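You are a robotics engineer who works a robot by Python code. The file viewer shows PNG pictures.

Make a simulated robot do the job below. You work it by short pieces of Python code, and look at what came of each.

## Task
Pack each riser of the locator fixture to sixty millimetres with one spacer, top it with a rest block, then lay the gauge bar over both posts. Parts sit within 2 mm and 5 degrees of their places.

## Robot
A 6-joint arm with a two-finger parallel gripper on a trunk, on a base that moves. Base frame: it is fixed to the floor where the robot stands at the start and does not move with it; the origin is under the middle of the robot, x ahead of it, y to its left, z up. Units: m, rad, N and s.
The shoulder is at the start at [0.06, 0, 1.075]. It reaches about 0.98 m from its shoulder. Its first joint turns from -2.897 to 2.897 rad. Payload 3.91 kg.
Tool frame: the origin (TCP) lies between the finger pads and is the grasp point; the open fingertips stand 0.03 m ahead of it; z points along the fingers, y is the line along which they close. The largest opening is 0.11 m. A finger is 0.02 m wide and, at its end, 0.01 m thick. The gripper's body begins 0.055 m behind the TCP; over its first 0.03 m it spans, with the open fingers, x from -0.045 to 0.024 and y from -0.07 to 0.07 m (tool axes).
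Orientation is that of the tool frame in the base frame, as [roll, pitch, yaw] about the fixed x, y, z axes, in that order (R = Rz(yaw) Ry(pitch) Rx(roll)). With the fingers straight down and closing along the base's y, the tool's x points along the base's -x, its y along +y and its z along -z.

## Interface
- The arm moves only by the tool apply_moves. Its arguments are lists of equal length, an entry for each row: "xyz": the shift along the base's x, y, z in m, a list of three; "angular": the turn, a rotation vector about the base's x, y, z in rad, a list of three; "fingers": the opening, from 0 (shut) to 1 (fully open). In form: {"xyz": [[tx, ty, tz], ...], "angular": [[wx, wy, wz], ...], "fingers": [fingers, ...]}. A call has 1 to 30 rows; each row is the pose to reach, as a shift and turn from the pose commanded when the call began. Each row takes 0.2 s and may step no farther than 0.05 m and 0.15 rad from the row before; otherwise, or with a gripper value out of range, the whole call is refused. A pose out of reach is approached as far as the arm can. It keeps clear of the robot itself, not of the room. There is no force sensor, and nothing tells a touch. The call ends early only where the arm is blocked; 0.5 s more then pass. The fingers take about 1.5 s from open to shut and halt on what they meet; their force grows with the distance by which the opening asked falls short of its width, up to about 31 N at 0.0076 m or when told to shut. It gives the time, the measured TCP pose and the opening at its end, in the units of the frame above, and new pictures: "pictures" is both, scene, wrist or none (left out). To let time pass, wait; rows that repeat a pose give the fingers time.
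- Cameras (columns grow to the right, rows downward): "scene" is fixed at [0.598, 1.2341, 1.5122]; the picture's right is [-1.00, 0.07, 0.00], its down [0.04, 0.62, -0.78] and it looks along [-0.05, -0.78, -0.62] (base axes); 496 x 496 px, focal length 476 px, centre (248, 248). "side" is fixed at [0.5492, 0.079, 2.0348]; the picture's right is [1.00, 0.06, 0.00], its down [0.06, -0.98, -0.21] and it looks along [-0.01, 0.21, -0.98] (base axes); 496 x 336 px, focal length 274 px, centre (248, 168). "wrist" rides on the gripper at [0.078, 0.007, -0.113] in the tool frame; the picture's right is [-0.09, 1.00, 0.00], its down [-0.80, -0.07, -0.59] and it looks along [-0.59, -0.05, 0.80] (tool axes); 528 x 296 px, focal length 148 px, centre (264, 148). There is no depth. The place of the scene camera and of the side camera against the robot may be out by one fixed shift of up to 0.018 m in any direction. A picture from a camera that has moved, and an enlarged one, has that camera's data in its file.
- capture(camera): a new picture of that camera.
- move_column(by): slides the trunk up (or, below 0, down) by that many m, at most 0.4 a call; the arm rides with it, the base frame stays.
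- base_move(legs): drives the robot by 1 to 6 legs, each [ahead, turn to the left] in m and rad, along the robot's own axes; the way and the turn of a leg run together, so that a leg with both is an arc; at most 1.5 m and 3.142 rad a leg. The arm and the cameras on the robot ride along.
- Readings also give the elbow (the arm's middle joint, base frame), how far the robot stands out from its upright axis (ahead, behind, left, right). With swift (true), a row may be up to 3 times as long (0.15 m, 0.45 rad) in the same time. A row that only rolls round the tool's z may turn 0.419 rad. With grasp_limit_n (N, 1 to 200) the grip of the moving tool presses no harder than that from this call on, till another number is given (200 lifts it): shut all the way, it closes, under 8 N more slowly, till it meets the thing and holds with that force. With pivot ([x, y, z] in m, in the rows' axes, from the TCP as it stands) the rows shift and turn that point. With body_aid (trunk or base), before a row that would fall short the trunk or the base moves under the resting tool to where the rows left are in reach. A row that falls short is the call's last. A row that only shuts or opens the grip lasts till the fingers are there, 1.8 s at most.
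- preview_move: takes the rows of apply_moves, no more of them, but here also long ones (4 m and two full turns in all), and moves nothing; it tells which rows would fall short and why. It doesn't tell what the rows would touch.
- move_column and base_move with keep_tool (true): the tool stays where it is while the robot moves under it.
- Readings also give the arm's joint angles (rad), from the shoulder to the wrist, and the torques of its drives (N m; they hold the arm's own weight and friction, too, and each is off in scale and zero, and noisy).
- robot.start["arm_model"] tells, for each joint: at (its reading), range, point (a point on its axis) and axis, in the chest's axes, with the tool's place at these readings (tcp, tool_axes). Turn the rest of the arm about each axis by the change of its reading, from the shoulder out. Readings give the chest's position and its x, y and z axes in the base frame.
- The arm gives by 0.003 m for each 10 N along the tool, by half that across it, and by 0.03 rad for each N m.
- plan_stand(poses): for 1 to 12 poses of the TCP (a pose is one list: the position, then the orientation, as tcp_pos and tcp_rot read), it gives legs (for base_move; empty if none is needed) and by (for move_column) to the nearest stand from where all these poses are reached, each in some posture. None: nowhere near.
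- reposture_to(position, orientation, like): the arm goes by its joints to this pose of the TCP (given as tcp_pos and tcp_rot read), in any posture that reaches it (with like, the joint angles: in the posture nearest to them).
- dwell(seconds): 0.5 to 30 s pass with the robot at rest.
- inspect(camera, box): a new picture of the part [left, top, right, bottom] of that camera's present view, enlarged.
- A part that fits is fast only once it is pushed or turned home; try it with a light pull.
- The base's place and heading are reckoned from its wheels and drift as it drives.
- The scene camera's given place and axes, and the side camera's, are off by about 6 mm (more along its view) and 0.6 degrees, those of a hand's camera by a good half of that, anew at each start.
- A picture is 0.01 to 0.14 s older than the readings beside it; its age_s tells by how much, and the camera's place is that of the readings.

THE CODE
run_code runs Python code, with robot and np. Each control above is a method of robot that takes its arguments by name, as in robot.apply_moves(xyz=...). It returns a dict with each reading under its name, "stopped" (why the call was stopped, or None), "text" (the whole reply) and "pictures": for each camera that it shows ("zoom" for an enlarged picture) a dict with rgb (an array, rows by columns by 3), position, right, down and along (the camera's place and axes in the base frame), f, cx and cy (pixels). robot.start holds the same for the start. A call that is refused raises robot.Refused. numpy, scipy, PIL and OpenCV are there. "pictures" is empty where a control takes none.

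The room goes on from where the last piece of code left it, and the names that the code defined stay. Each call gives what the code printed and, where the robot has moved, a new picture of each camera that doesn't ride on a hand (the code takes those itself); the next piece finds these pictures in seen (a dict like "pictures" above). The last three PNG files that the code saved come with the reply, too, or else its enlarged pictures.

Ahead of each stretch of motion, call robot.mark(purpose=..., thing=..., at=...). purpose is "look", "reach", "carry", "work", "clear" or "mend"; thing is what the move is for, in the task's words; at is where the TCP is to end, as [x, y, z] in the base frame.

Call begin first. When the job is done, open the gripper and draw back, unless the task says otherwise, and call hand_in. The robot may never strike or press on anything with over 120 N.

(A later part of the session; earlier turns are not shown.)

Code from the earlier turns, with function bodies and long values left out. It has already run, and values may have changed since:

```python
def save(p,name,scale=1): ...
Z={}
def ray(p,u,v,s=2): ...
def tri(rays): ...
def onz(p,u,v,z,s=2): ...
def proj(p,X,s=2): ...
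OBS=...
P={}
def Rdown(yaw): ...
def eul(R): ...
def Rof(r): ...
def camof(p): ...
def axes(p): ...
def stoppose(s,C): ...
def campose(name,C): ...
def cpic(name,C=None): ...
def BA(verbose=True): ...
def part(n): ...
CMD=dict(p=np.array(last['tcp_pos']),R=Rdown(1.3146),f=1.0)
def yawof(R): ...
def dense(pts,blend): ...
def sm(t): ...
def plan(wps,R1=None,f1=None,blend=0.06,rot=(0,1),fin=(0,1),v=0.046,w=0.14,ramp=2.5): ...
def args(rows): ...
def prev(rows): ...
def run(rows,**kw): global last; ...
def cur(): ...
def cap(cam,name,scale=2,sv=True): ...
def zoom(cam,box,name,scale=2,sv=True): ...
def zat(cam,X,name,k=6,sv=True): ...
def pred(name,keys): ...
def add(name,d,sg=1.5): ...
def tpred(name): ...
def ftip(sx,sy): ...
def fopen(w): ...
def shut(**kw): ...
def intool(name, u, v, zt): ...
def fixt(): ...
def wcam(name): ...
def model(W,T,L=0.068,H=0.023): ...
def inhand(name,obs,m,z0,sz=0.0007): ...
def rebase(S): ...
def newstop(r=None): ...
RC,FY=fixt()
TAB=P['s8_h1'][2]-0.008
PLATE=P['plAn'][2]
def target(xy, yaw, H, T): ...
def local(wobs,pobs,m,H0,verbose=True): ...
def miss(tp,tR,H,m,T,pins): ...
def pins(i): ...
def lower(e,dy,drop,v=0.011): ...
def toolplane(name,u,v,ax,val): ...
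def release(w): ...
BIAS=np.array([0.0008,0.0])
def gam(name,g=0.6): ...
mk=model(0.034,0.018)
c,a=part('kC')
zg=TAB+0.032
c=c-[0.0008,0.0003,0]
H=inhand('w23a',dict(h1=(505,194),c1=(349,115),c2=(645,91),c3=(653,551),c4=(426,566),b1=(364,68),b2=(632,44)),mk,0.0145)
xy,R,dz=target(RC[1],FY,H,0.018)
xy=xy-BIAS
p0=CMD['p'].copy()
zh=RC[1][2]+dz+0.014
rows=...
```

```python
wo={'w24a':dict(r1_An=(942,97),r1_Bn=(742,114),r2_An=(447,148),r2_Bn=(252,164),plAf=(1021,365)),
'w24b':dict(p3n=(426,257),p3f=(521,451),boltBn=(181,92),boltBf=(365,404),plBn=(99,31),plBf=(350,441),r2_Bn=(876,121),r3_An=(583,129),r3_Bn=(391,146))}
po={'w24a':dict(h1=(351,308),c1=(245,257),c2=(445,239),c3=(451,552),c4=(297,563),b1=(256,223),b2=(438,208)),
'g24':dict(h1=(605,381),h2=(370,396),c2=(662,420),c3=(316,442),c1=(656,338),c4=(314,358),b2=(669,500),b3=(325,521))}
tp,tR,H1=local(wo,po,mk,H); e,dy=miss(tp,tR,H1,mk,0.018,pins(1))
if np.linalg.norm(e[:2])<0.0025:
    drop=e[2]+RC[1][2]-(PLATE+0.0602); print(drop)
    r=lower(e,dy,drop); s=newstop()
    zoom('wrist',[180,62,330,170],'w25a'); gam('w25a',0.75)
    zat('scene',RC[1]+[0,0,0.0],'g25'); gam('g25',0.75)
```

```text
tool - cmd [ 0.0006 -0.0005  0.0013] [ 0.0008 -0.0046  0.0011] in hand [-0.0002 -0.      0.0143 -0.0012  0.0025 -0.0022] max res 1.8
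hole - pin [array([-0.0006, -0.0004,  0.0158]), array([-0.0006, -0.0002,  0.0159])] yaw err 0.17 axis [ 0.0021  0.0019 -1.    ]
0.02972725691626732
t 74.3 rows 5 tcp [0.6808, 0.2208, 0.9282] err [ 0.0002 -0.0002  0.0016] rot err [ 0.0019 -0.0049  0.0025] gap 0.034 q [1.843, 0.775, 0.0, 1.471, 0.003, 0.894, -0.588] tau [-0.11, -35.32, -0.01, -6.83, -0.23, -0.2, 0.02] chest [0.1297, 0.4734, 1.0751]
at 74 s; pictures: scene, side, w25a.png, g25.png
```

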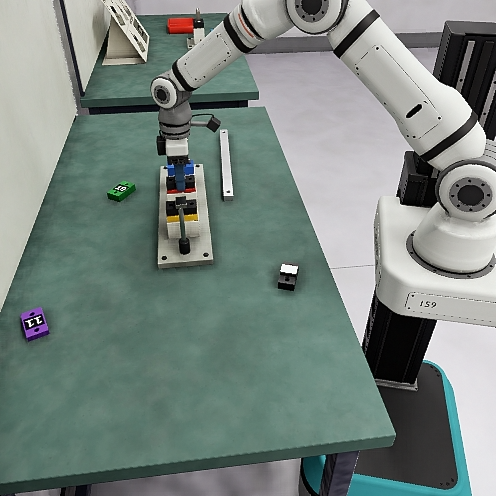

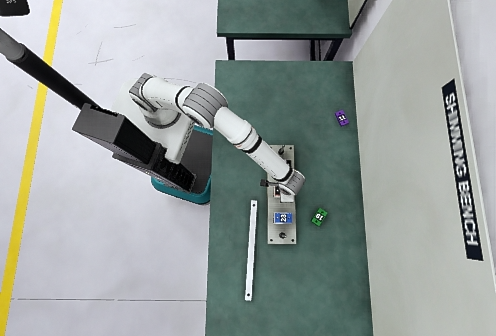

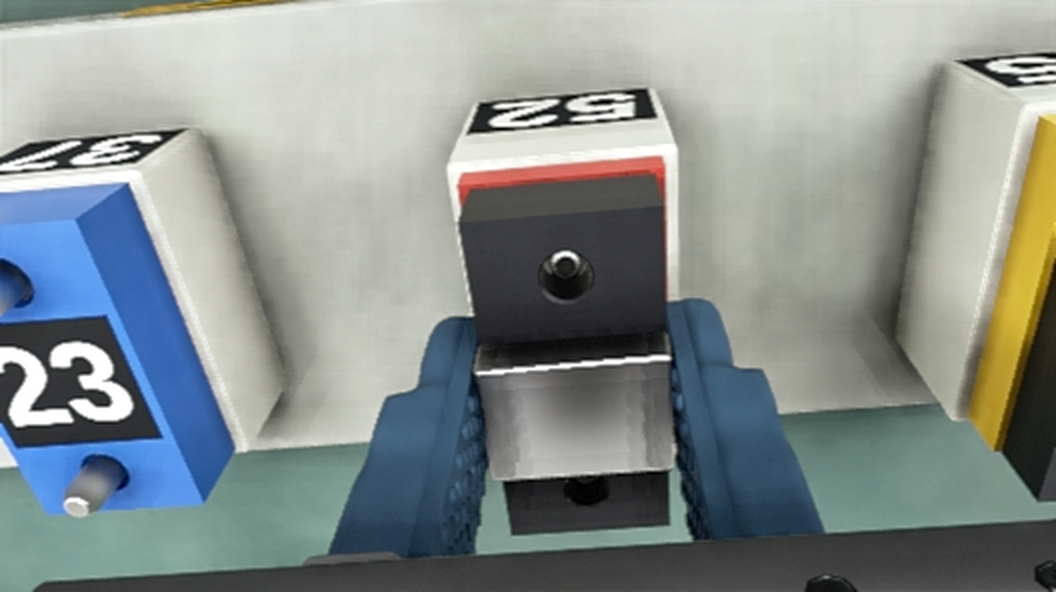

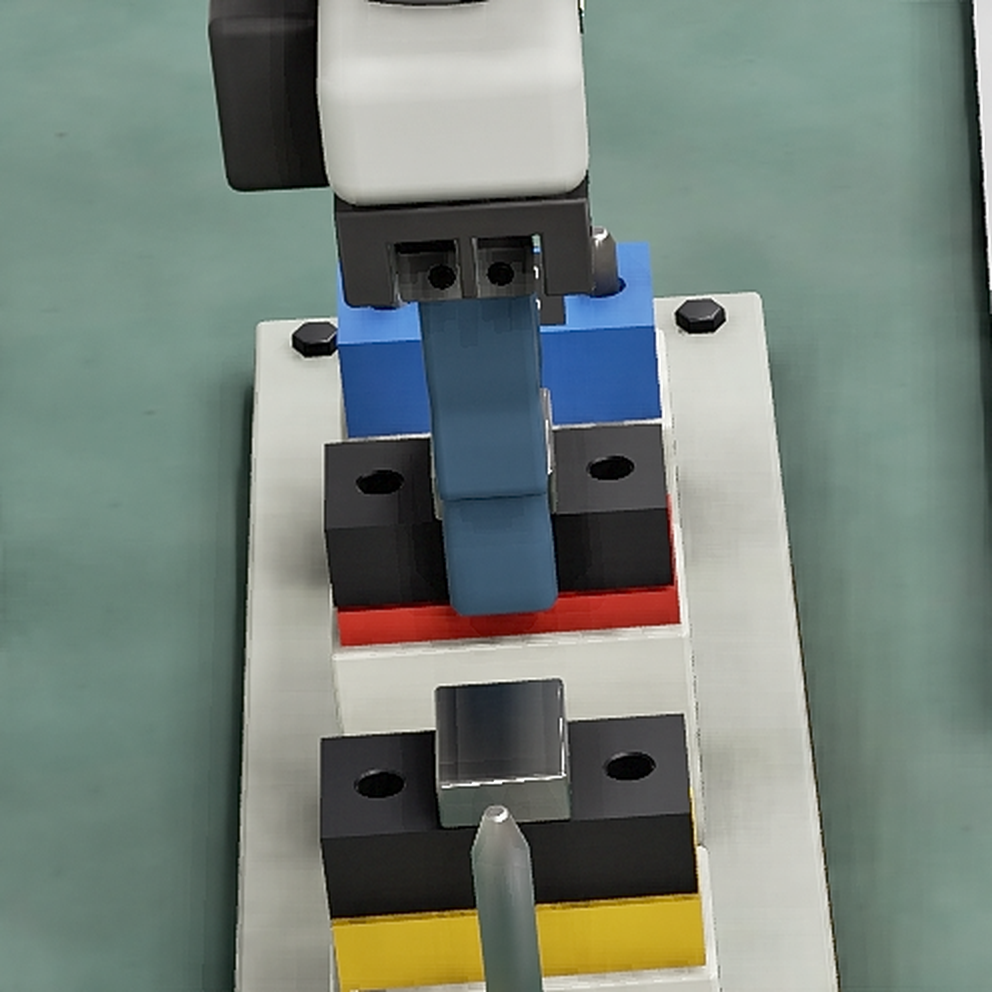

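```python
p0=CMD['p'].copy()
robot.mark(purpose='clear',thing='rest block',at=[float(p0[0]),float(p0[1]),0.98])
r=release(0.050)
c,a=part('kB'); zg=TAB+0.032
robot.mark(purpose='reach',thing='rest block',at=[float(c[0]),float(c[1]),float(zg)])
rows=plan([[p0[0],p0[1],0.995],[c[0],c[1],0.945],[c[0],c[1],zg]],Rdown(a),fopen(0.052),blend=[0.035,0.055],rot=(0.1,0.85),ramp=3,v=0.046)
print(prev(rows)); print(np.array([x[0] for x in rows]))
r=run(rows); s=newstop(); zoom('wrist',[200,85,330,160],'w26a'); pred('w26a',OBS); tpred('w26a'); gam('w26a',0.7)
zat('scene',c+[0,0,0.02],'g26'); tpred('g26')
```

```text
t 75.1 rows 1 tcp [0.681, 0.2203, 0.9266] err [ 0.0004 -0.0007 -0.    ] rot err [ 0.0019 -0.0049  0.0025] gap 0.0511 q [1.843, 0.777, 0.0, 1.471, 0.003, 0.892, -0.588] tau [-0.11, -35.83, -0.18, -6.65, 0.09, -0.15, -0.09] chest [0.1296, 0.4733, 1.0751]
every row is in reach
[[0.6806 0.221  0.9339]
 [0.6806 0.221  0.9555]
 [0.6736 0.2293 0.9867]
 [0.6486 0.2585 0.988 ]
 [0.6233 0.2882 0.9824]
 [0.5981 0.3178 0.9769]
 [0.5728 0.3474 0.9714]
 [0.5475 0.3771 0.9658]
 [0.5222 0.4067 0.9603]
 [0.497  0.4363 0.9548]
 [0.4722 0.4654 0.9459]
 [0.4551 0.4854 0.9171]
 [0.4523 0.4887 0.8815]
 [0.4523 0.4887 0.8599]
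 [0.4523 0.4887 0.8526]]
t 78.5 rows 15 tcp [0.4518, 0.4885, 0.853] err [-0.0005 -0.0002  0.0004] rot err [ 0.0014  0.0012 -0.0002] gap 0.0519 q [1.457, 0.459, 0.0, 2.517, 0.007, 0.164, -1.419] tau [-0.39, -21.06, -0.02, -2.41, 0.13, -0.19, -0.08] chest [0.1297, 0.4734, 1.0751]
w26a {'kB_h1': (535, 522), 'kB_h2': (505, 213), 'kB_c1': (654, 573), 'kB_c2': (425, 587), 'kB_c3': (348, 138), 'kB_c4': (647, 111)}
w26a tips [(1, 1, [710.0, 247.0]), (1, -1, [322.0, 277.0]), (-1, 1, [708.0, 372.0]), (-1, -1, [346.0, 397.0])]
g26 tips [(1, 1, [641.0, 633.0]), (1, -1, [346.0, 587.0]), (-1, 1, [625.0, 706.0]), (-1, -1, [325.0, 658.0])]
at 78 s; pictures: scene, side, w26a.png, g26.png
```

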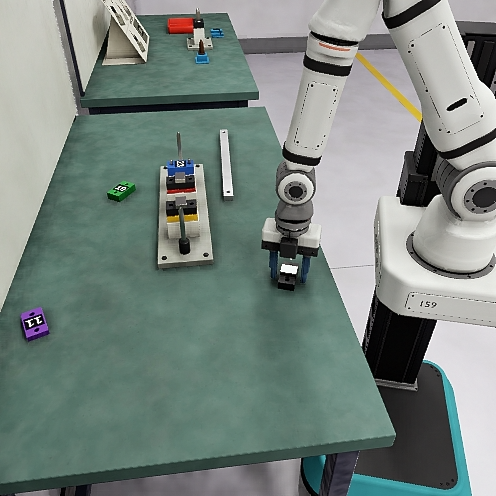

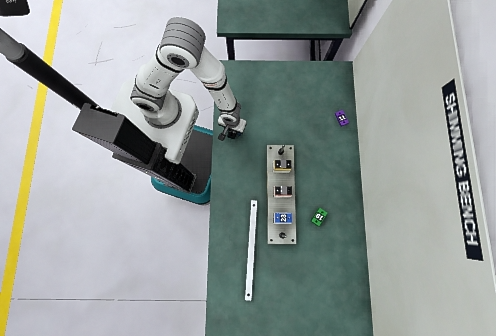

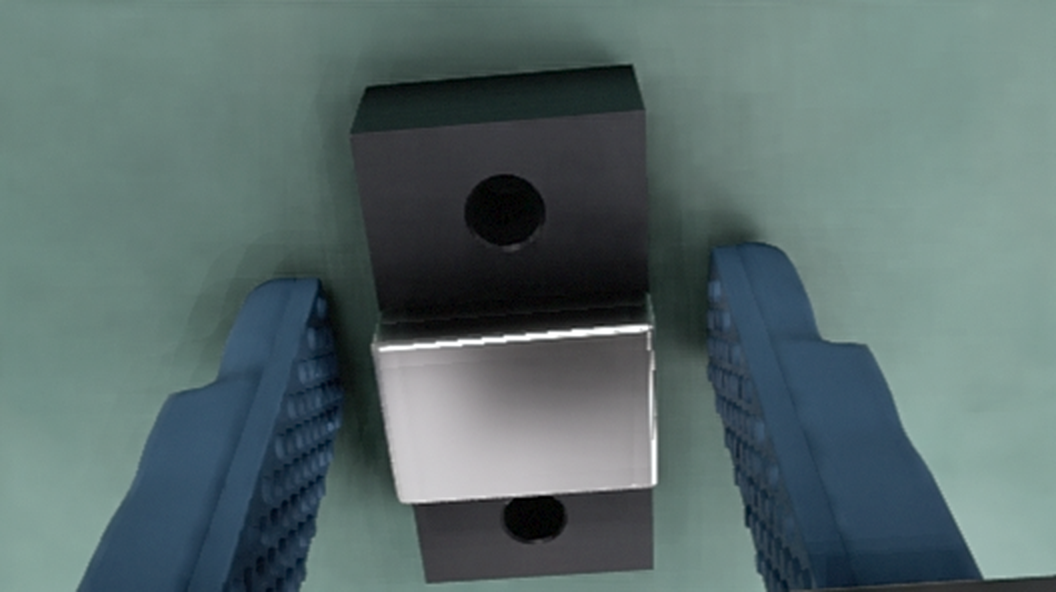

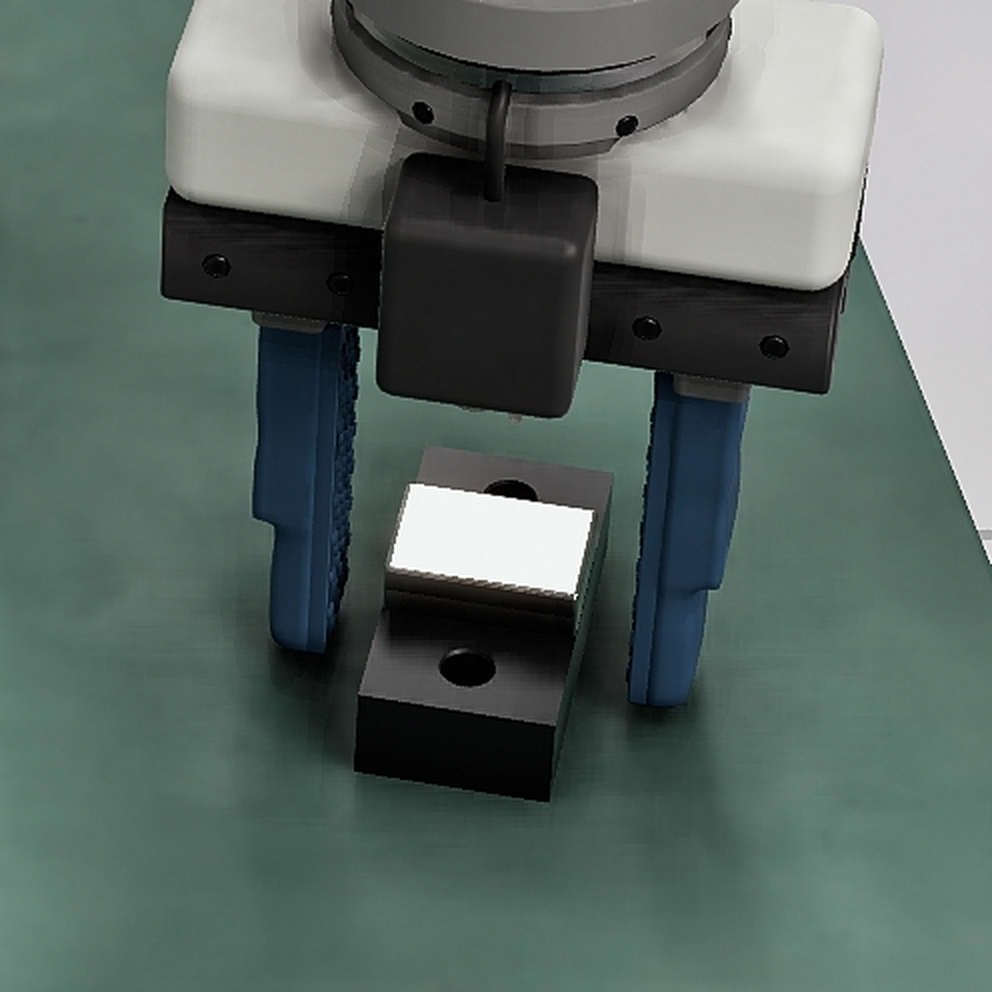

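```python
H=inhand('w26a',dict(h1=(505,212),c1=(350,133),c2=(645,110),c3=(654,569),c4=(427,583),b1=(365,87),b2=(632,65)),mk,0.0148); H[1]=0; H[5]=0
r=shut(); s=newstop(); zoom('wrist',[200,85,330,160],'w27a',sv=False)
assert 0.032<r['finger_gap']<0.036
xy,R,dz=target(RC[2],FY,H,0.018); xy=xy-BIAS*0.6; print(xy,dz)
p0=CMD['p'].copy(); zh=RC[2][2]+dz+0.014
robot.mark(purpose='carry',thing='rest block',at=[float(xy[0]),float(xy[1]),float(PLATE+0.060+dz)])
rows=plan([[p0[0]+0.005,p0[1]-0.008,0.945],[0.62,0.19,0.99],[xy[0],xy[1],0.982],[xy[0],xy[1],zh]],R,0.0,blend=[0.06,0.05,0.02],rot=(0.08,0.85),v=0.04,ramp=4)
print(prev(rows)); print(np.array([x[0] for x in rows]))
r=run(rows); s=newstop()
zoom('wrist',[180,62,330,170],'w28a'); pred('w28a',OBS); gam('w28a',0.75)
zoom('wrist',[330,50,528,160],'w28b'); pred('w28b',OBS)
zat('scene',RC[2]+[0,0,0.01],'g28'); pred('g28',OBS); gam('g28',0.75)
```

```text
in hand [-0.0004  0.      0.0158  0.0018 -0.0057 -0.0013] max res px 1.2031253260408334
t 79.6 rows 1 tcp [0.4517, 0.4885, 0.853] err [-0.0006 -0.0002  0.0004] rot err [ 0.0014  0.0012 -0.0002] gap 0.0337 q [1.457, 0.459, 0.0, 2.517, 0.009, 0.164, -1.419] tau [-0.22, -20.36, -0.13, -2.53, 0.1, -0.21, -0.11] chest [0.1296, 0.4734, 1.0751]
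[0.6868 0.1108] 0.03377342386953286
every row is in reach
[[0.4526 0.4883 0.8574]
 [0.4534 0.487  0.8716]
 [0.4549 0.4846 0.8952]
 [0.4612 0.4736 0.9257]
 [0.476  0.4473 0.9479]
 [0.4942 0.4147 0.9552]
 [0.5127 0.3818 0.9603]
 [0.5311 0.3488 0.9654]
 [0.5495 0.3159 0.9705]
 [0.568  0.283  0.9756]
 [0.5864 0.25   0.9807]
 [0.6052 0.2172 0.9854]
 [0.6261 0.1855 0.9875]
 [0.6493 0.1553 0.9865]
 [0.6707 0.1299 0.9839]
 [0.6844 0.1136 0.9757]
 [0.6868 0.1108 0.9621]
 [0.6868 0.1108 0.9573]]
t 83.6 rows 18 tcp [0.687, 0.1123, 0.9571] err [ 0.0002  0.0015 -0.0002] rot err [ 0.0028 -0.0038  0.0062] gap 0.0337 q [1.977, 0.902, 0.0, 1.131, 0.003, 1.107, -0.726] tau [0.25, -43.23, -0.03, -8.49, 0.0, -0.18, -0.09] chest [0.1298, 0.4731, 1.075]
w28a {'postB_tip': (193, 446), 'p2f': (1054, 373), 'p3n': (567, 213), 'p3f': (583, 404), 'boltBn': (220, 67), 'boltBf': (313, 368), 'plBn': (151, 6), 'plBf': (285, 402), 'r2_Bn': (976, 87), 'r2_Bf': (919, 379), 'r3_An': (657, 97), 'r3_Af': (662, 368), 'r3_Bn': (469, 114), 'r3_Bf': (508, 379)}
w28b {'p1n': (741, 187), 'p1f': (595, 396), 'p2n': (173, 232), 'p2f': (112, 429), 'boltAf': (637, 336), 'plAf': (639, 370), 'r1_An': (742, 84), 'r1_Af': (547, 383), 'r1_Bn': (534, 102), 'r1_Bf': (382, 395), 'r2_An': (240, 134), 'r2_Af': (145, 423), 'r2_Bn': (36, 151), 's15_h1': (695, 474), 's15_h2': (692, 553), 's15_c1': (763, 425), 's15_c2': (754, 548), 's15_c4': (628, 481), 'kA_h2': (972, 178), 'kA_c2': (1004, 211), 'kA_c3': (877, 224)}
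g28 {'postB_tip': (480, 212), 'p2n': (626, 788), 'p2f': (395, 803), 'p3n': (609, 530), 'p3f': (395, 542), 'boltBn': (712, 608), 'boltBf': (329, 631), 'plBn': (772, 592), 'plBf': (269, 621), 'r2_An': (701, 932), 'r2_Af': (344, 957), 'r2_Bn': (691, 822), 'r2_Bf': (343, 845), 'r3_An': (683, 726), 'r3_Af': (354, 746), 'r3_Bn': (674, 628), 'r3_Bf': (353, 647), 'bar_c3': (978, 181)}
at 84 s; pictures: scene, side, w28a.png, w28b.png, g28.png
```

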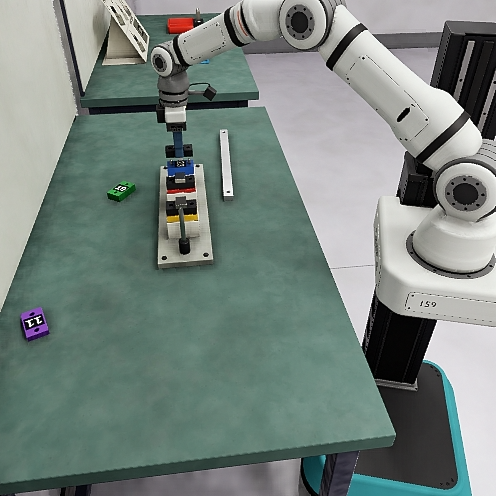

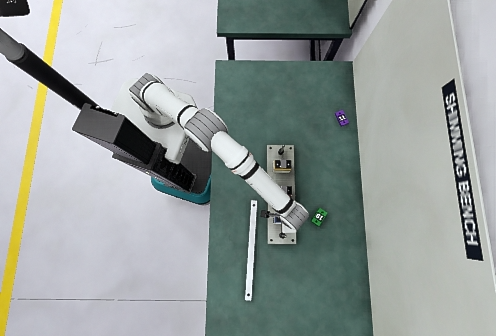

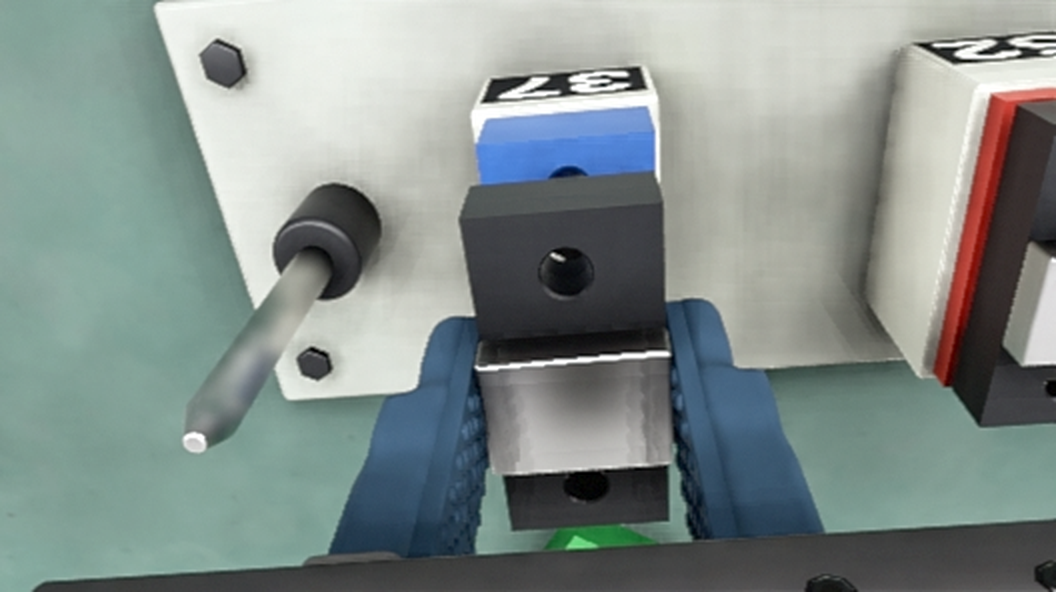

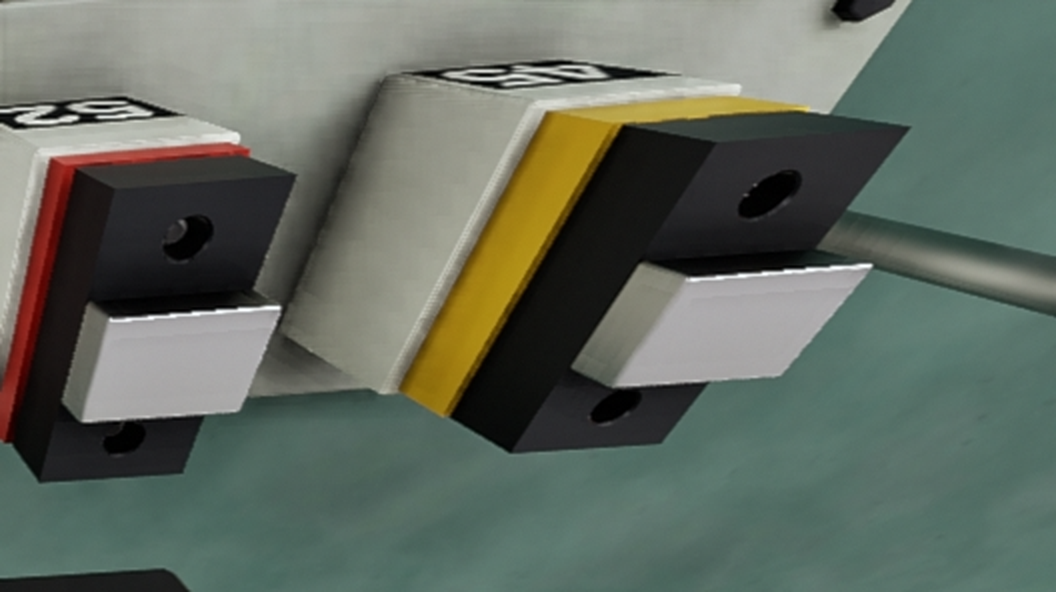

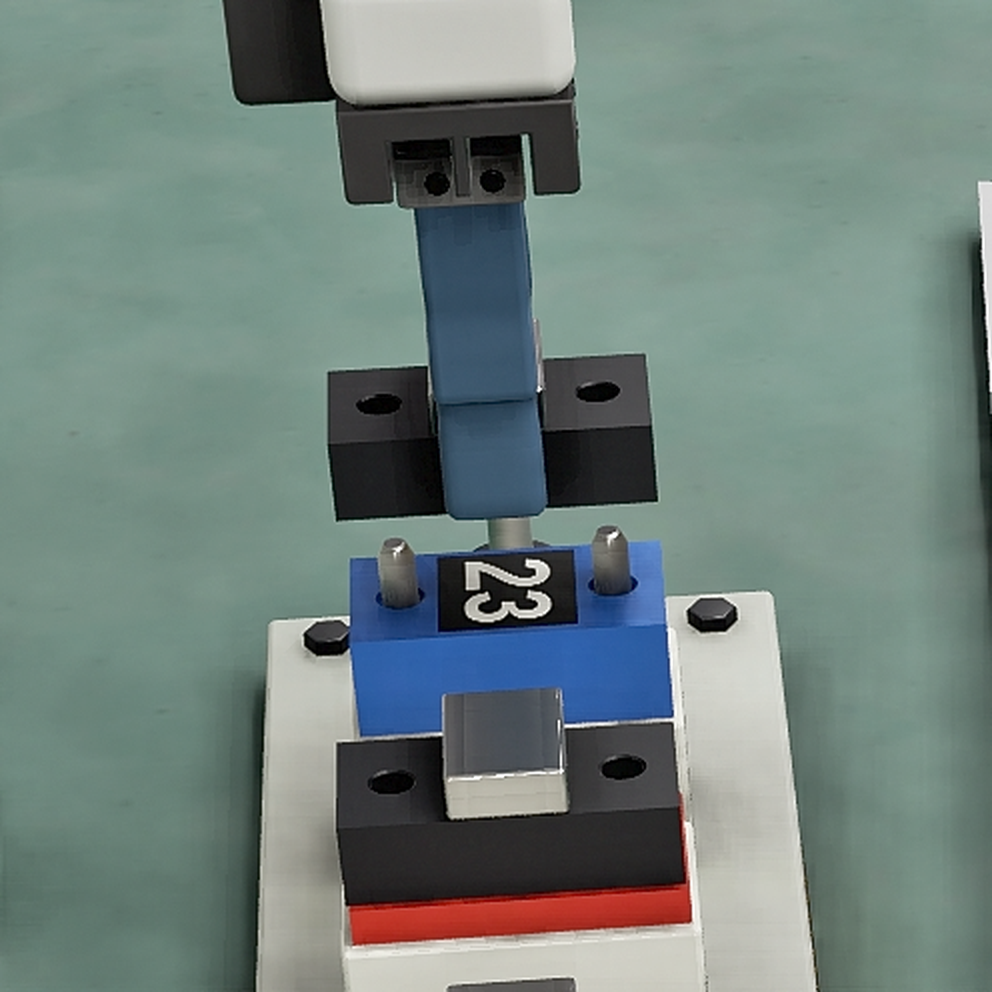

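```python
wo={'w28a':dict(postB_tip=(195,441),boltBn=(222,62),boltBf=(314,364),r3_An=(657,94),r3_Bn=(471,110),plBf=(286,400),plBn=(154,2),r2_Bn=(976,84),r2_Bf=(920,376)),
'w28b':dict(r1_An=(740,85),r1_Bn=(533,101),r1_Bf=(380,393),r2_An=(239,133),r2_Bn=(36,149))}
po={'w28a':dict(h1=(566,273),c1=(459,219),c2=(662,202),c3=(668,519),c4=(511,530),b1=(470,186),b2=(654,171)),
'g28':dict(h1=(598,391),h2=(379,404),c2=(651,424),c3=(329,444),c1=(645,353),c4=(328,372),b2=(658,501),b3=(337,521))}
tp,tR,H1=local(wo,po,mk,H); e,dy=miss(tp,tR,H1,mk,0.018,pins(2))
if np.linalg.norm(e[:2])<0.0025:
    drop=e[2]+RC[2][2]-(PLATE+0.0604); print(drop)
    r=lower(e,dy,drop); s=newstop()
    zoom('wrist',[180,62,330,170],'w29a'); gam('w29a',0.75)
    zat('scene',RC[2]+[0,0,0.0],'g29'); gam('g29',0.75)
```

```text
tool - cmd [0.0006 0.0002 0.0012] [ 0.0006 -0.0031  0.005 ] in hand [-0.0003 -0.0002  0.0161 -0.002   0.0032 -0.0008] max res 1.3
hole - pin [array([ 0.    , -0.0001,  0.0149]), array([0.    , 0.0002, 0.0149])] yaw err 0.33 axis [-0.0003  0.0023 -1.    ]
0.02859074840177478
t 85.0 rows 5 tcp [0.6859, 0.1121, 0.9292] err [-0.0009  0.0014  0.0005] rot err [ 0.0007 -0.002   0.0039] gap 0.0337 q [1.977, 0.935, 0.0, 1.145, 0.002, 1.059, -0.716] tau [0.39, -41.65, 0.03, -8.51, 0.0, -0.07, -0.07] chest [0.1298, 0.4732, 1.0751]
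at 85 s; pictures: scene, side, w29a.png, g29.png
```

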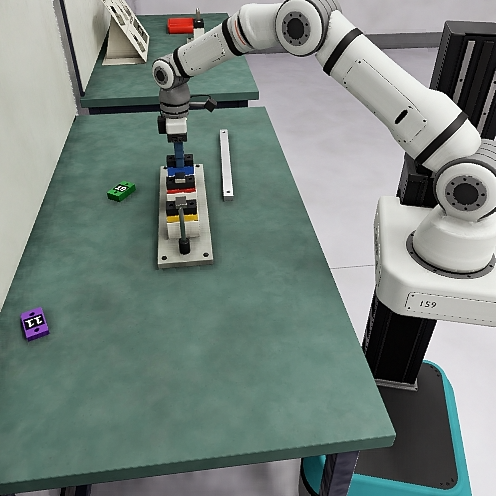

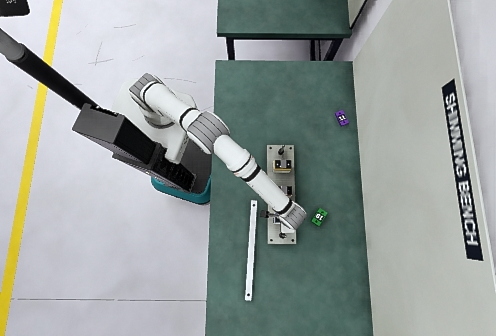

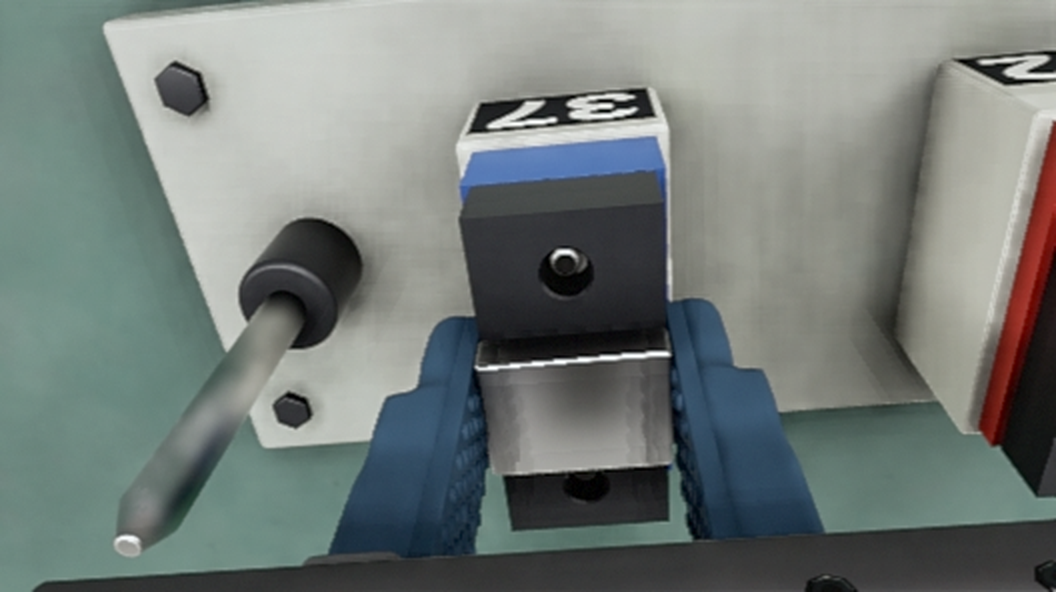

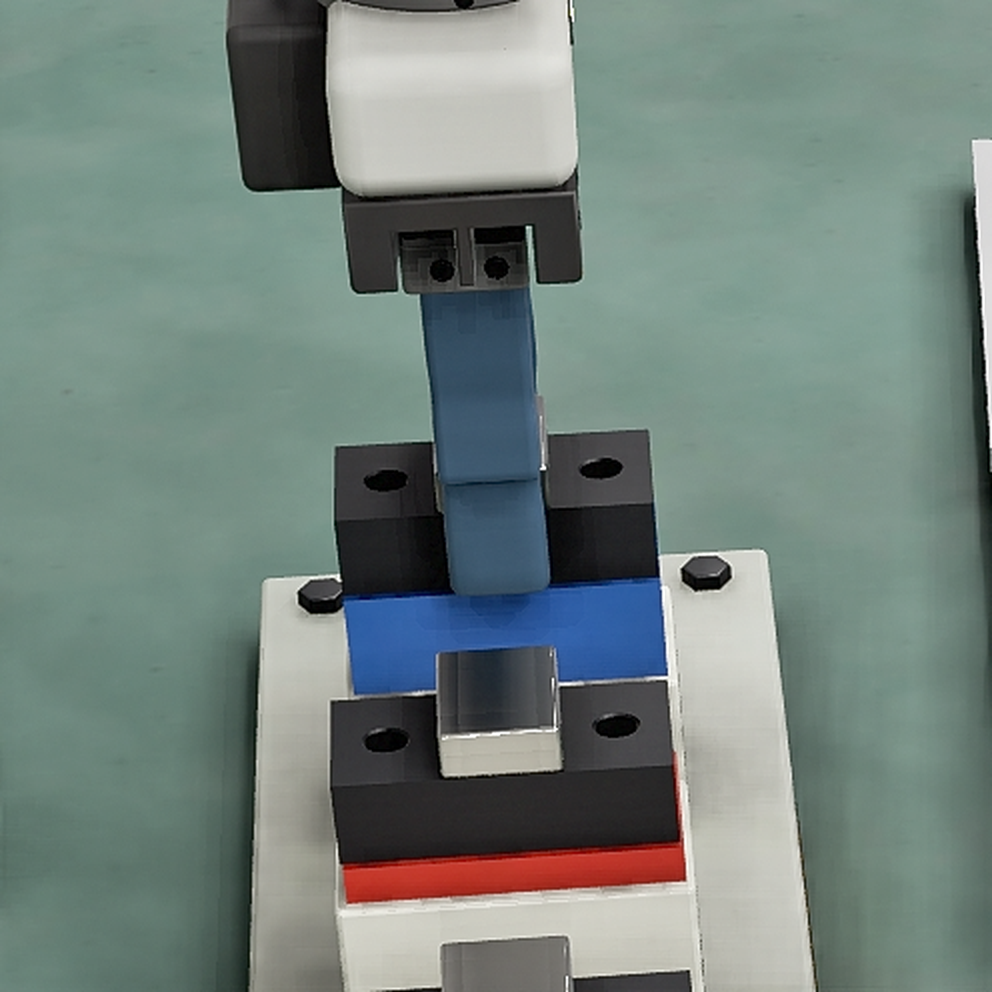

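```python
p0=CMD['p'].copy()
robot.mark(purpose='clear',thing='rest block',at=[float(p0[0]),float(p0[1]),0.98])
r=release(0.048)
c,a=part('bar'); a=a if a<0 else a-np.pi; zg=TAB+0.0315; c=c-[0.0005,0,0]; print(c,np.degrees(a))
robot.mark(purpose='reach',thing='gauge bar',at=[float(c[0]),float(c[1]),float(zg)])
rows=plan([[p0[0],p0[1],0.995],[0.605,0.065,0.99],[c[0],c[1],0.945],[c[0],c[1],zg]],Rdown(a),fopen(0.044),blend=[0.03,0.04,0.04],rot=(0.12,0.85),fin=(0.2,0.6),ramp=2.5,v=0.04)
print(prev(rows)); print(np.array([[*x[0],np.degrees(yawof(x[1]))] for x in rows]))
```

```text
t 85.7 rows 1 tcp [0.686, 0.1118, 0.9291] err [-0.0008  0.0011  0.0004] rot err [ 0.0007 -0.002   0.0039] gap 0.0487 q [1.977, 0.937, 0.0, 1.143, 0.002, 1.061, -0.717] tau [-0.09, -39.71, 0.07, -7.22, 0.03, -0.16, -0.08] chest [0.1296, 0.4733, 1.0751]
[ 0.5664 -0.0212  0.8366] -89.92149416791472
every row is in reach
[[  0.6868   0.1107   0.9363   2.9594]
 [  0.6868   0.1107   0.959    2.9594]
 [  0.6831   0.1087   0.9829  -2.6908]
 [  0.6688   0.1007   0.993  -10.2873]
 [  0.6514   0.091    0.9928 -17.8839]
 [  0.6341   0.0811   0.9917 -25.4805]
 [  0.6182   0.0695   0.9889 -33.0771]
 [  0.6048   0.0557   0.9839 -40.6736]
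 [  0.5943   0.0402   0.9769 -48.2702]
 [  0.5866   0.0239   0.9685 -55.8668]
 [  0.5793   0.0075   0.9598 -63.4634]
 [  0.5728  -0.0069   0.9478 -71.06  ]
 [  0.5684  -0.0168   0.9312 -78.6565]
 [  0.5665  -0.0209   0.9119 -86.2531]
 [  0.5664  -0.0212   0.8824 -89.9215]
 [  0.5664  -0.0212   0.8597 -89.9215]
 [  0.5664  -0.0212   0.8521 -89.9215]]
at 86 s; pictures: scene, side
```

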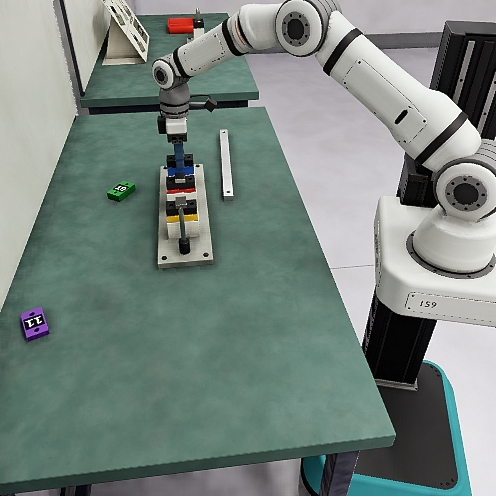

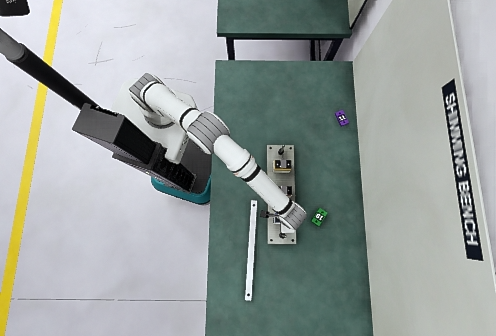

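```python
r=run(rows); s=newstop(); zoom('wrist',[150,40,380,170],'w30a'); tpred('w30a')
zat('scene',c+[0,0,0.0],'g30'); tpred('g30'); pred('g30',OBS)
```

```text
t 89.5 rows 17 tcp [0.5657, -0.0215, 0.8525] err [-0.0007 -0.0003  0.0004] rot err [ 0.002   0.0016 -0.0002] gap 0.0448 q [2.236, 1.07, 0.0, 1.1, 0.0, 0.976, 0.649] tau [0.04, -41.28, -0.03, -6.99, 0.03, -0.18, -0.1] chest [0.1295, 0.4732, 1.0751]
w30a tips [(1, 1, [618.0, 349.0]), (1, -1, [424.0, 364.0]), (-1, 1, [618.0, 420.0]), (-1, -1, [437.0, 433.0])]
g30 tips [(1, 1, [402.0, 569.0]), (1, -1, [593.0, 562.0]), (-1, 1, [401.0, 530.0]), (-1, -1, [590.0, 524.0])]
g30 {'p2n': (65, 755), 'p3n': (48, 494), 'boltBn': (153, 573), 'plBn': (213, 556), 'r2_An': (141, 901), 'r2_Bn': (131, 789), 'r3_An': (123, 692), 'r3_Bn': (114, 593), 'bar_h1': (523, 891), 'bar_h2': (469, 172), 'bar_c1': (582, 939), 'bar_c2': (469, 943), 'bar_c3': (421, 141), 'bar_c4': (511, 138)}
at 89 s; pictures: scene, side, w30a.png, g30.png
```

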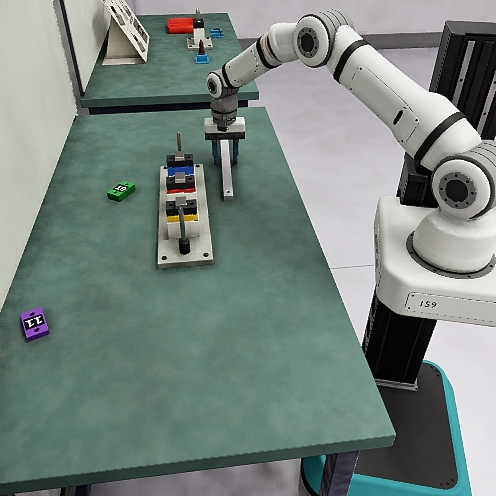

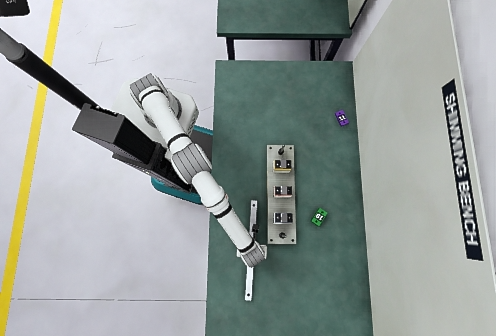

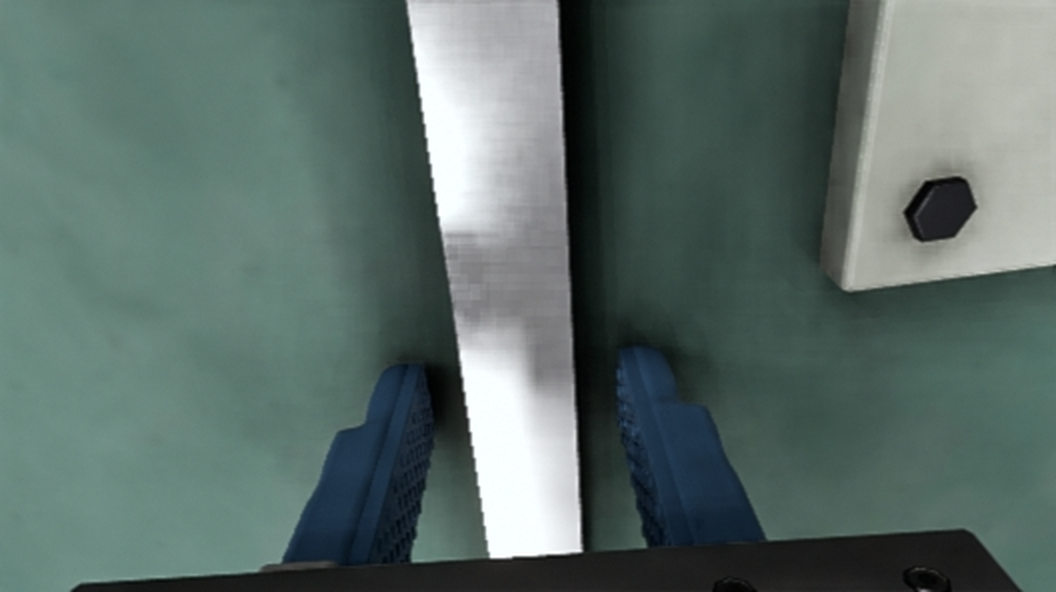

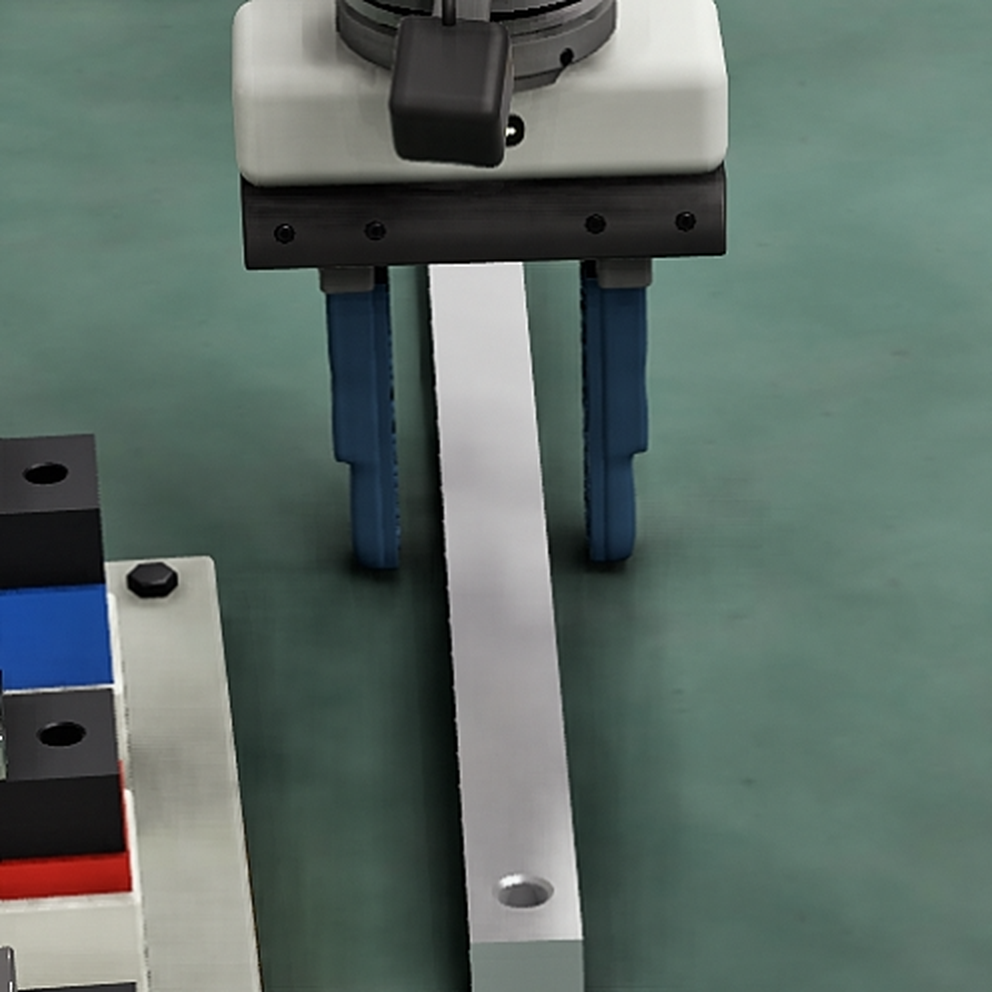

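```python
r=shut(); s=newstop(); zoom('wrist',[150,40,380,170],'w31a',sv=False)
assert 0.021<r['finger_gap']<0.026
PC=(P['postA_tip']+P['postB_tip'])/2; print(PC)
p0=CMD['p'].copy(); xy=PC[:2]-[0.0005,0]; zh=PC[2]+0.032+0.013
robot.mark(purpose='carry',thing='gauge bar',at=[float(xy[0]),float(xy[1]),float(PLATE+0.088+0.032)])
rows=plan([[p0[0],p0[1]+0.005,0.925],[0.595,0.15,1.018],[xy[0],xy[1],1.014],[xy[0],xy[1],zh]],Rdown(FY-np.pi/2),0.0,blend=[0.05,0.05,0.013],rot=(0.15,0.85),v=0.03,ramp=4)
print(prev(rows)); print(np.array([x[0] for x in rows]))
r=run(rows); s=newstop()
zat('side',P['postA_tip']+[0,0,0.02],'s32a'); pred('s32a',OBS)
zat('side',P['postB_tip']+[0,0,0.02],'s32b'); pred('s32b',OBS)
zat('scene',P['postA_tip']+[0,-0.02,0.03],'g32'); pred('g32',OBS)
```

```text
t 90.4 rows 1 tcp [0.5656, -0.0213, 0.8521] err [-0.0008 -0.0001 -0.    ] rot err [ 0.002  -0.0006 -0.0002] gap 0.0238 q [2.236, 1.068, 0.0, 1.101, 0.0, 0.974, 0.649] tau [-1.11, -39.87, -0.06, -7.07, 0.06, 0.15, 0.03] chest [0.1295, 0.4731, 1.0751]
[0.6814 0.2204 0.9523]
every row is in reach
[[ 0.5664 -0.0209  0.8557]
 [ 0.5664 -0.0202  0.8665]
 [ 0.5665 -0.0186  0.8844]
 [ 0.5674 -0.0116  0.9086]
 [ 0.57    0.0045  0.9322]
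 [ 0.5739  0.0272  0.9493]
 [ 0.5781  0.052   0.9632]
 [ 0.5824  0.0769  0.9771]
 [ 0.5867  0.1018  0.991 ]
 [ 0.5929  0.1267  1.0039]
 [ 0.6053  0.1511  1.0126]
 [ 0.6237  0.1728  1.0162]
 [ 0.6457  0.1915  1.0156]
 [ 0.6652  0.2074  1.0147]
 [ 0.6784  0.2183  1.0109]
 [ 0.6809  0.2204  1.0009]
 [ 0.6809  0.2204  0.9973]]
t 94.2 rows 17 tcp [0.6807, 0.2209, 0.998] err [-0.0002  0.0005  0.0007] rot err [-0.0009 -0.0016 -0.0042] gap 0.0238 q [1.843, 0.684, 0.0, 1.426, 0.0, 1.026, 0.99] tau [0.06, -36.93, -0.07, -8.4, 0.02, -0.18, -0.06] chest [0.1298, 0.4732, 1.075]
s32a {'postA_tip': (490, 349), 'p1n': (412, 577), 'p1f': (544, 578), 'boltAn': (330, 384), 'boltAf': (570, 386), 'plAn': (290, 349), 'plAf': (607, 353), 'r1_An': (367, 536), 'r1_Af': (566, 537), 'r1_Bn': (369, 654), 'r1_Bf': (569, 655), 's8_c4': (356, 36), 's15_h1': (721, 234), 's15_h2': (820, 172), 's15_c1': (670, 210), 's15_c2': (816, 118), 's15_c3': (874, 197), 's15_c4': (727, 289), 'kA_h1': (335, 224), 'kA_h2': (456, 220), 'kA_c1': (304, 183), 'kA_c2': (483, 177), 'kA_c3': (488, 261), 'kA_c4': (308, 268)}
s32b {'postB_tip': (486, 329), 'p3n': (396, 107), 'p3f': (534, 108), 'boltBn': (315, 374), 'boltBf': (573, 376), 'plBn': (272, 416), 'plBf': (614, 421), 'r3_An': (347, 46), 'r3_Af': (552, 47), 'r3_Bn': (349, 174), 'r3_Bf': (556, 177)}
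g32 {'postA_tip': (509, 705), 'p1n': (646, 680), 'p1f': (397, 697), 'p2n': (626, 381), 'p2f': (395, 397), 'p3n': (609, 124), 'p3f': (395, 136), 'boltBn': (712, 201), 'boltBf': (329, 225), 'plBn': (772, 185), 'plBf': (269, 215), 'r1_An': (729, 866), 'r1_Af': (345, 895), 'r1_Bn': (717, 739), 'r1_Bf': (345, 765), 'r2_An': (701, 526), 'r2_Af': (344, 551), 'r2_Bn': (691, 415), 'r2_Bf': (343, 438), 'r3_An': (683, 319), 'r3_Af': (354, 340), 'r3_Bn': (674, 221), 'r3_Bf': (353, 240)}
at 94 s; pictures: scene, side, s32a.png, s32b.png, g32.png
```

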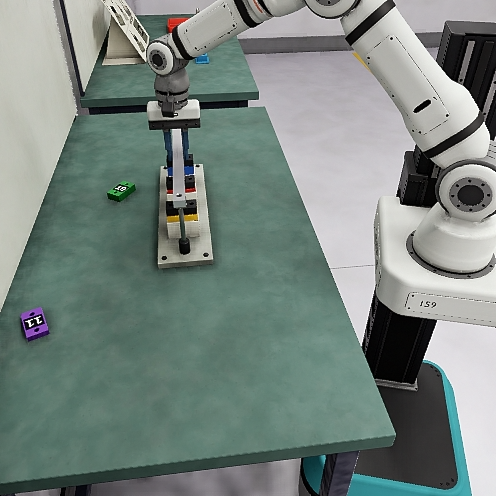

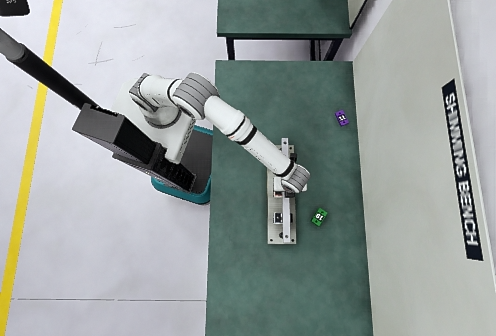

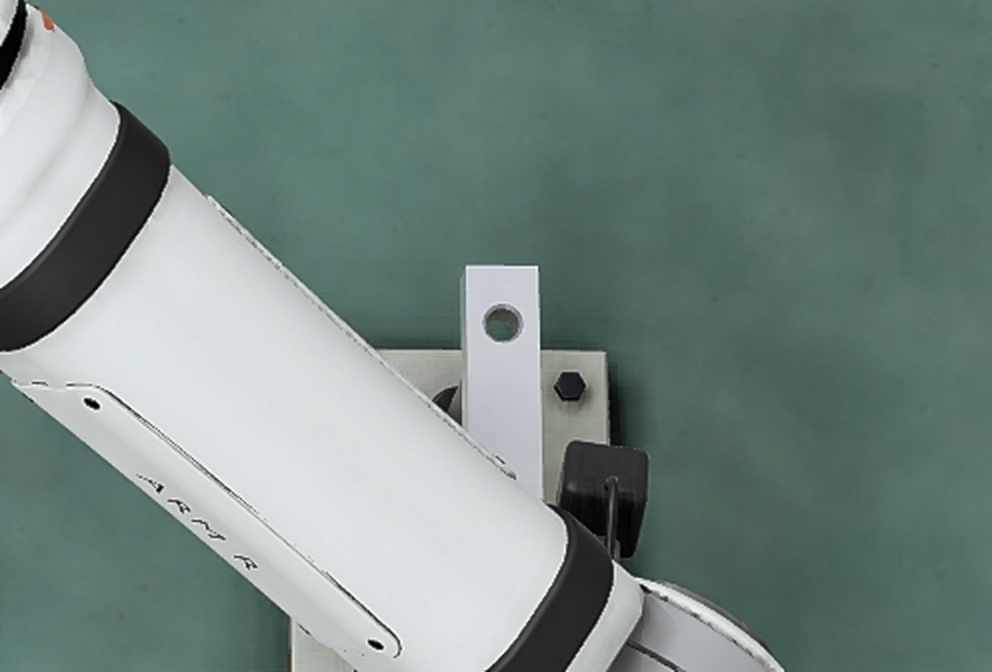

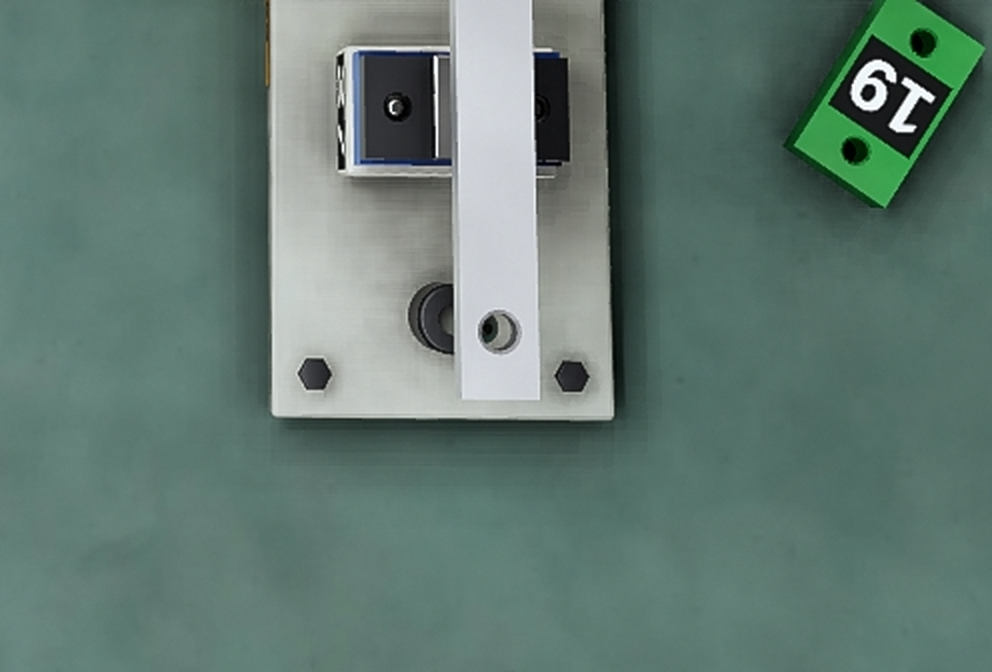

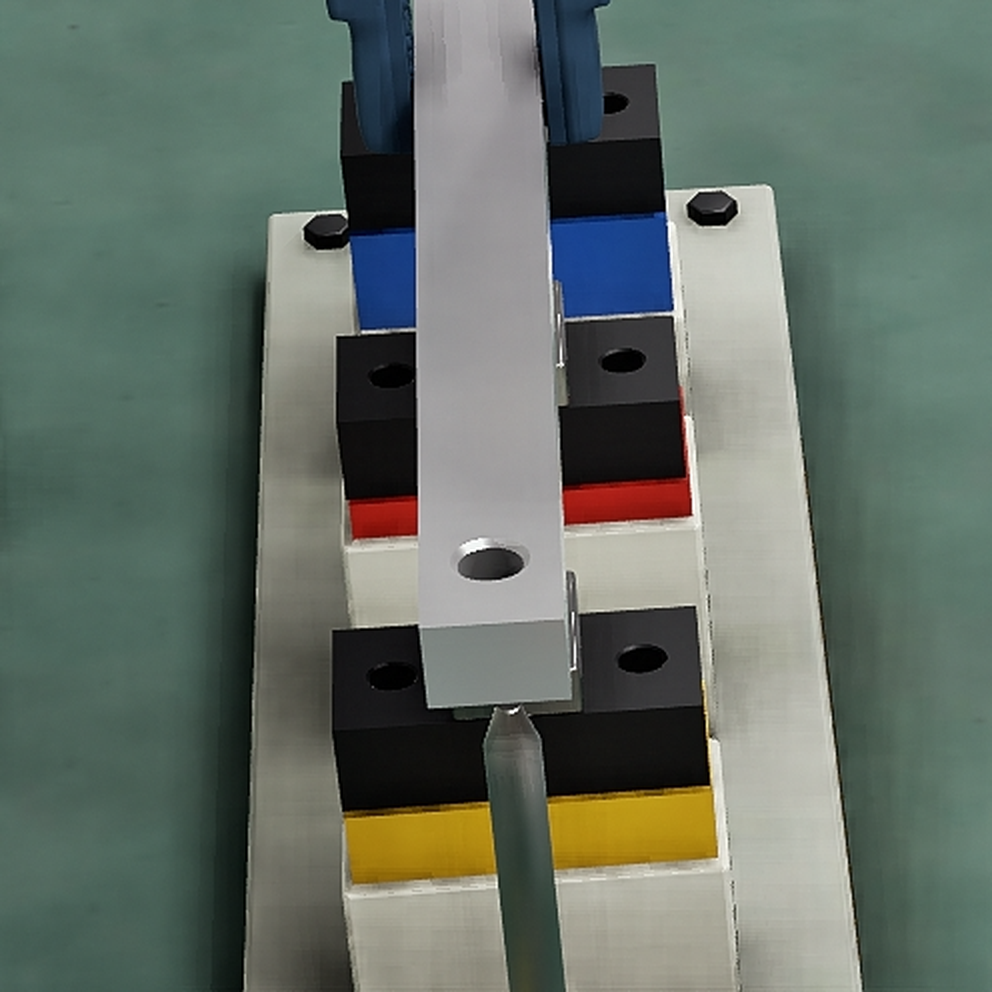

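```python
zoom('wrist',[150,40,380,170],'w32a'); pred('w32a',OBS)
save(Z['w31a'],'w31a.png',2)
mb=model(0.024,0.016,L=0.4,H=0.18)
# tool +x is world +y: h1 is the end over post A; tool +y is world +x
po={'s32a':dict(h1=(503,323),c1=(466,266),c2=(538,267)),'s32b':dict(h2=(499,331),c4=(462,399),c3=(540,400)),
'g32':dict(h1=(491,559),c2=(420,626),c1=(566,619),b2=(428,708),b1=(572,700))}
tp,tR,H1=local({},po,mb,np.array([0,0,0.0163,0,0,0])); e,dy=miss(tp,tR,H1,mb,0.016,[P['postA_tip'],P['postB_tip']])
print(tri([ray(cpic('s32a'),503,323),ray(cpic('g32'),491,559)]),P['postA_tip'],P['postB_tip'])
```

```text
w32a {'p2n': (452, 310), 'p2f': (598, 298), 'p3n': (490, 566), 'p3f': (602, 560), 'r2_An': (409, 224), 'r2_Af': (629, 203), 'r2_Bn': (431, 348), 'r2_Bf': (629, 332), 'r3_An': (459, 474), 'r3_Af': (622, 463), 'r3_Bn': (472, 550), 'r3_Bf': (622, 540), 'bar_h1': (276, 383), 'bar_c1': (238, 342), 'bar_c2': (293, 341)}
tool - cmd [0.0005 0.     0.0005] [-0.0003 -0.0015 -0.002 ] in hand [-0.0001  0.0003  0.0163 -0.0079  0.002  -0.0012] max res 0.9
hole - pin [array([ 0.0006, -0.    ,  0.0135]), array([ 0.0003, -0.    ,  0.013 ])] yaw err -0.04 axis [ 0.0093  0.0022 -1.    ]
(array([0.6716, 0.4002, 0.982 ]), [np.float64(7.611198971373005e-07), np.float64(7.611198972605941e-07)]) [0.6711 0.4001 0.9523] [0.6918 0.0407 0.9523]
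at 94 s; pictures: w32a.png, w31a.png
```

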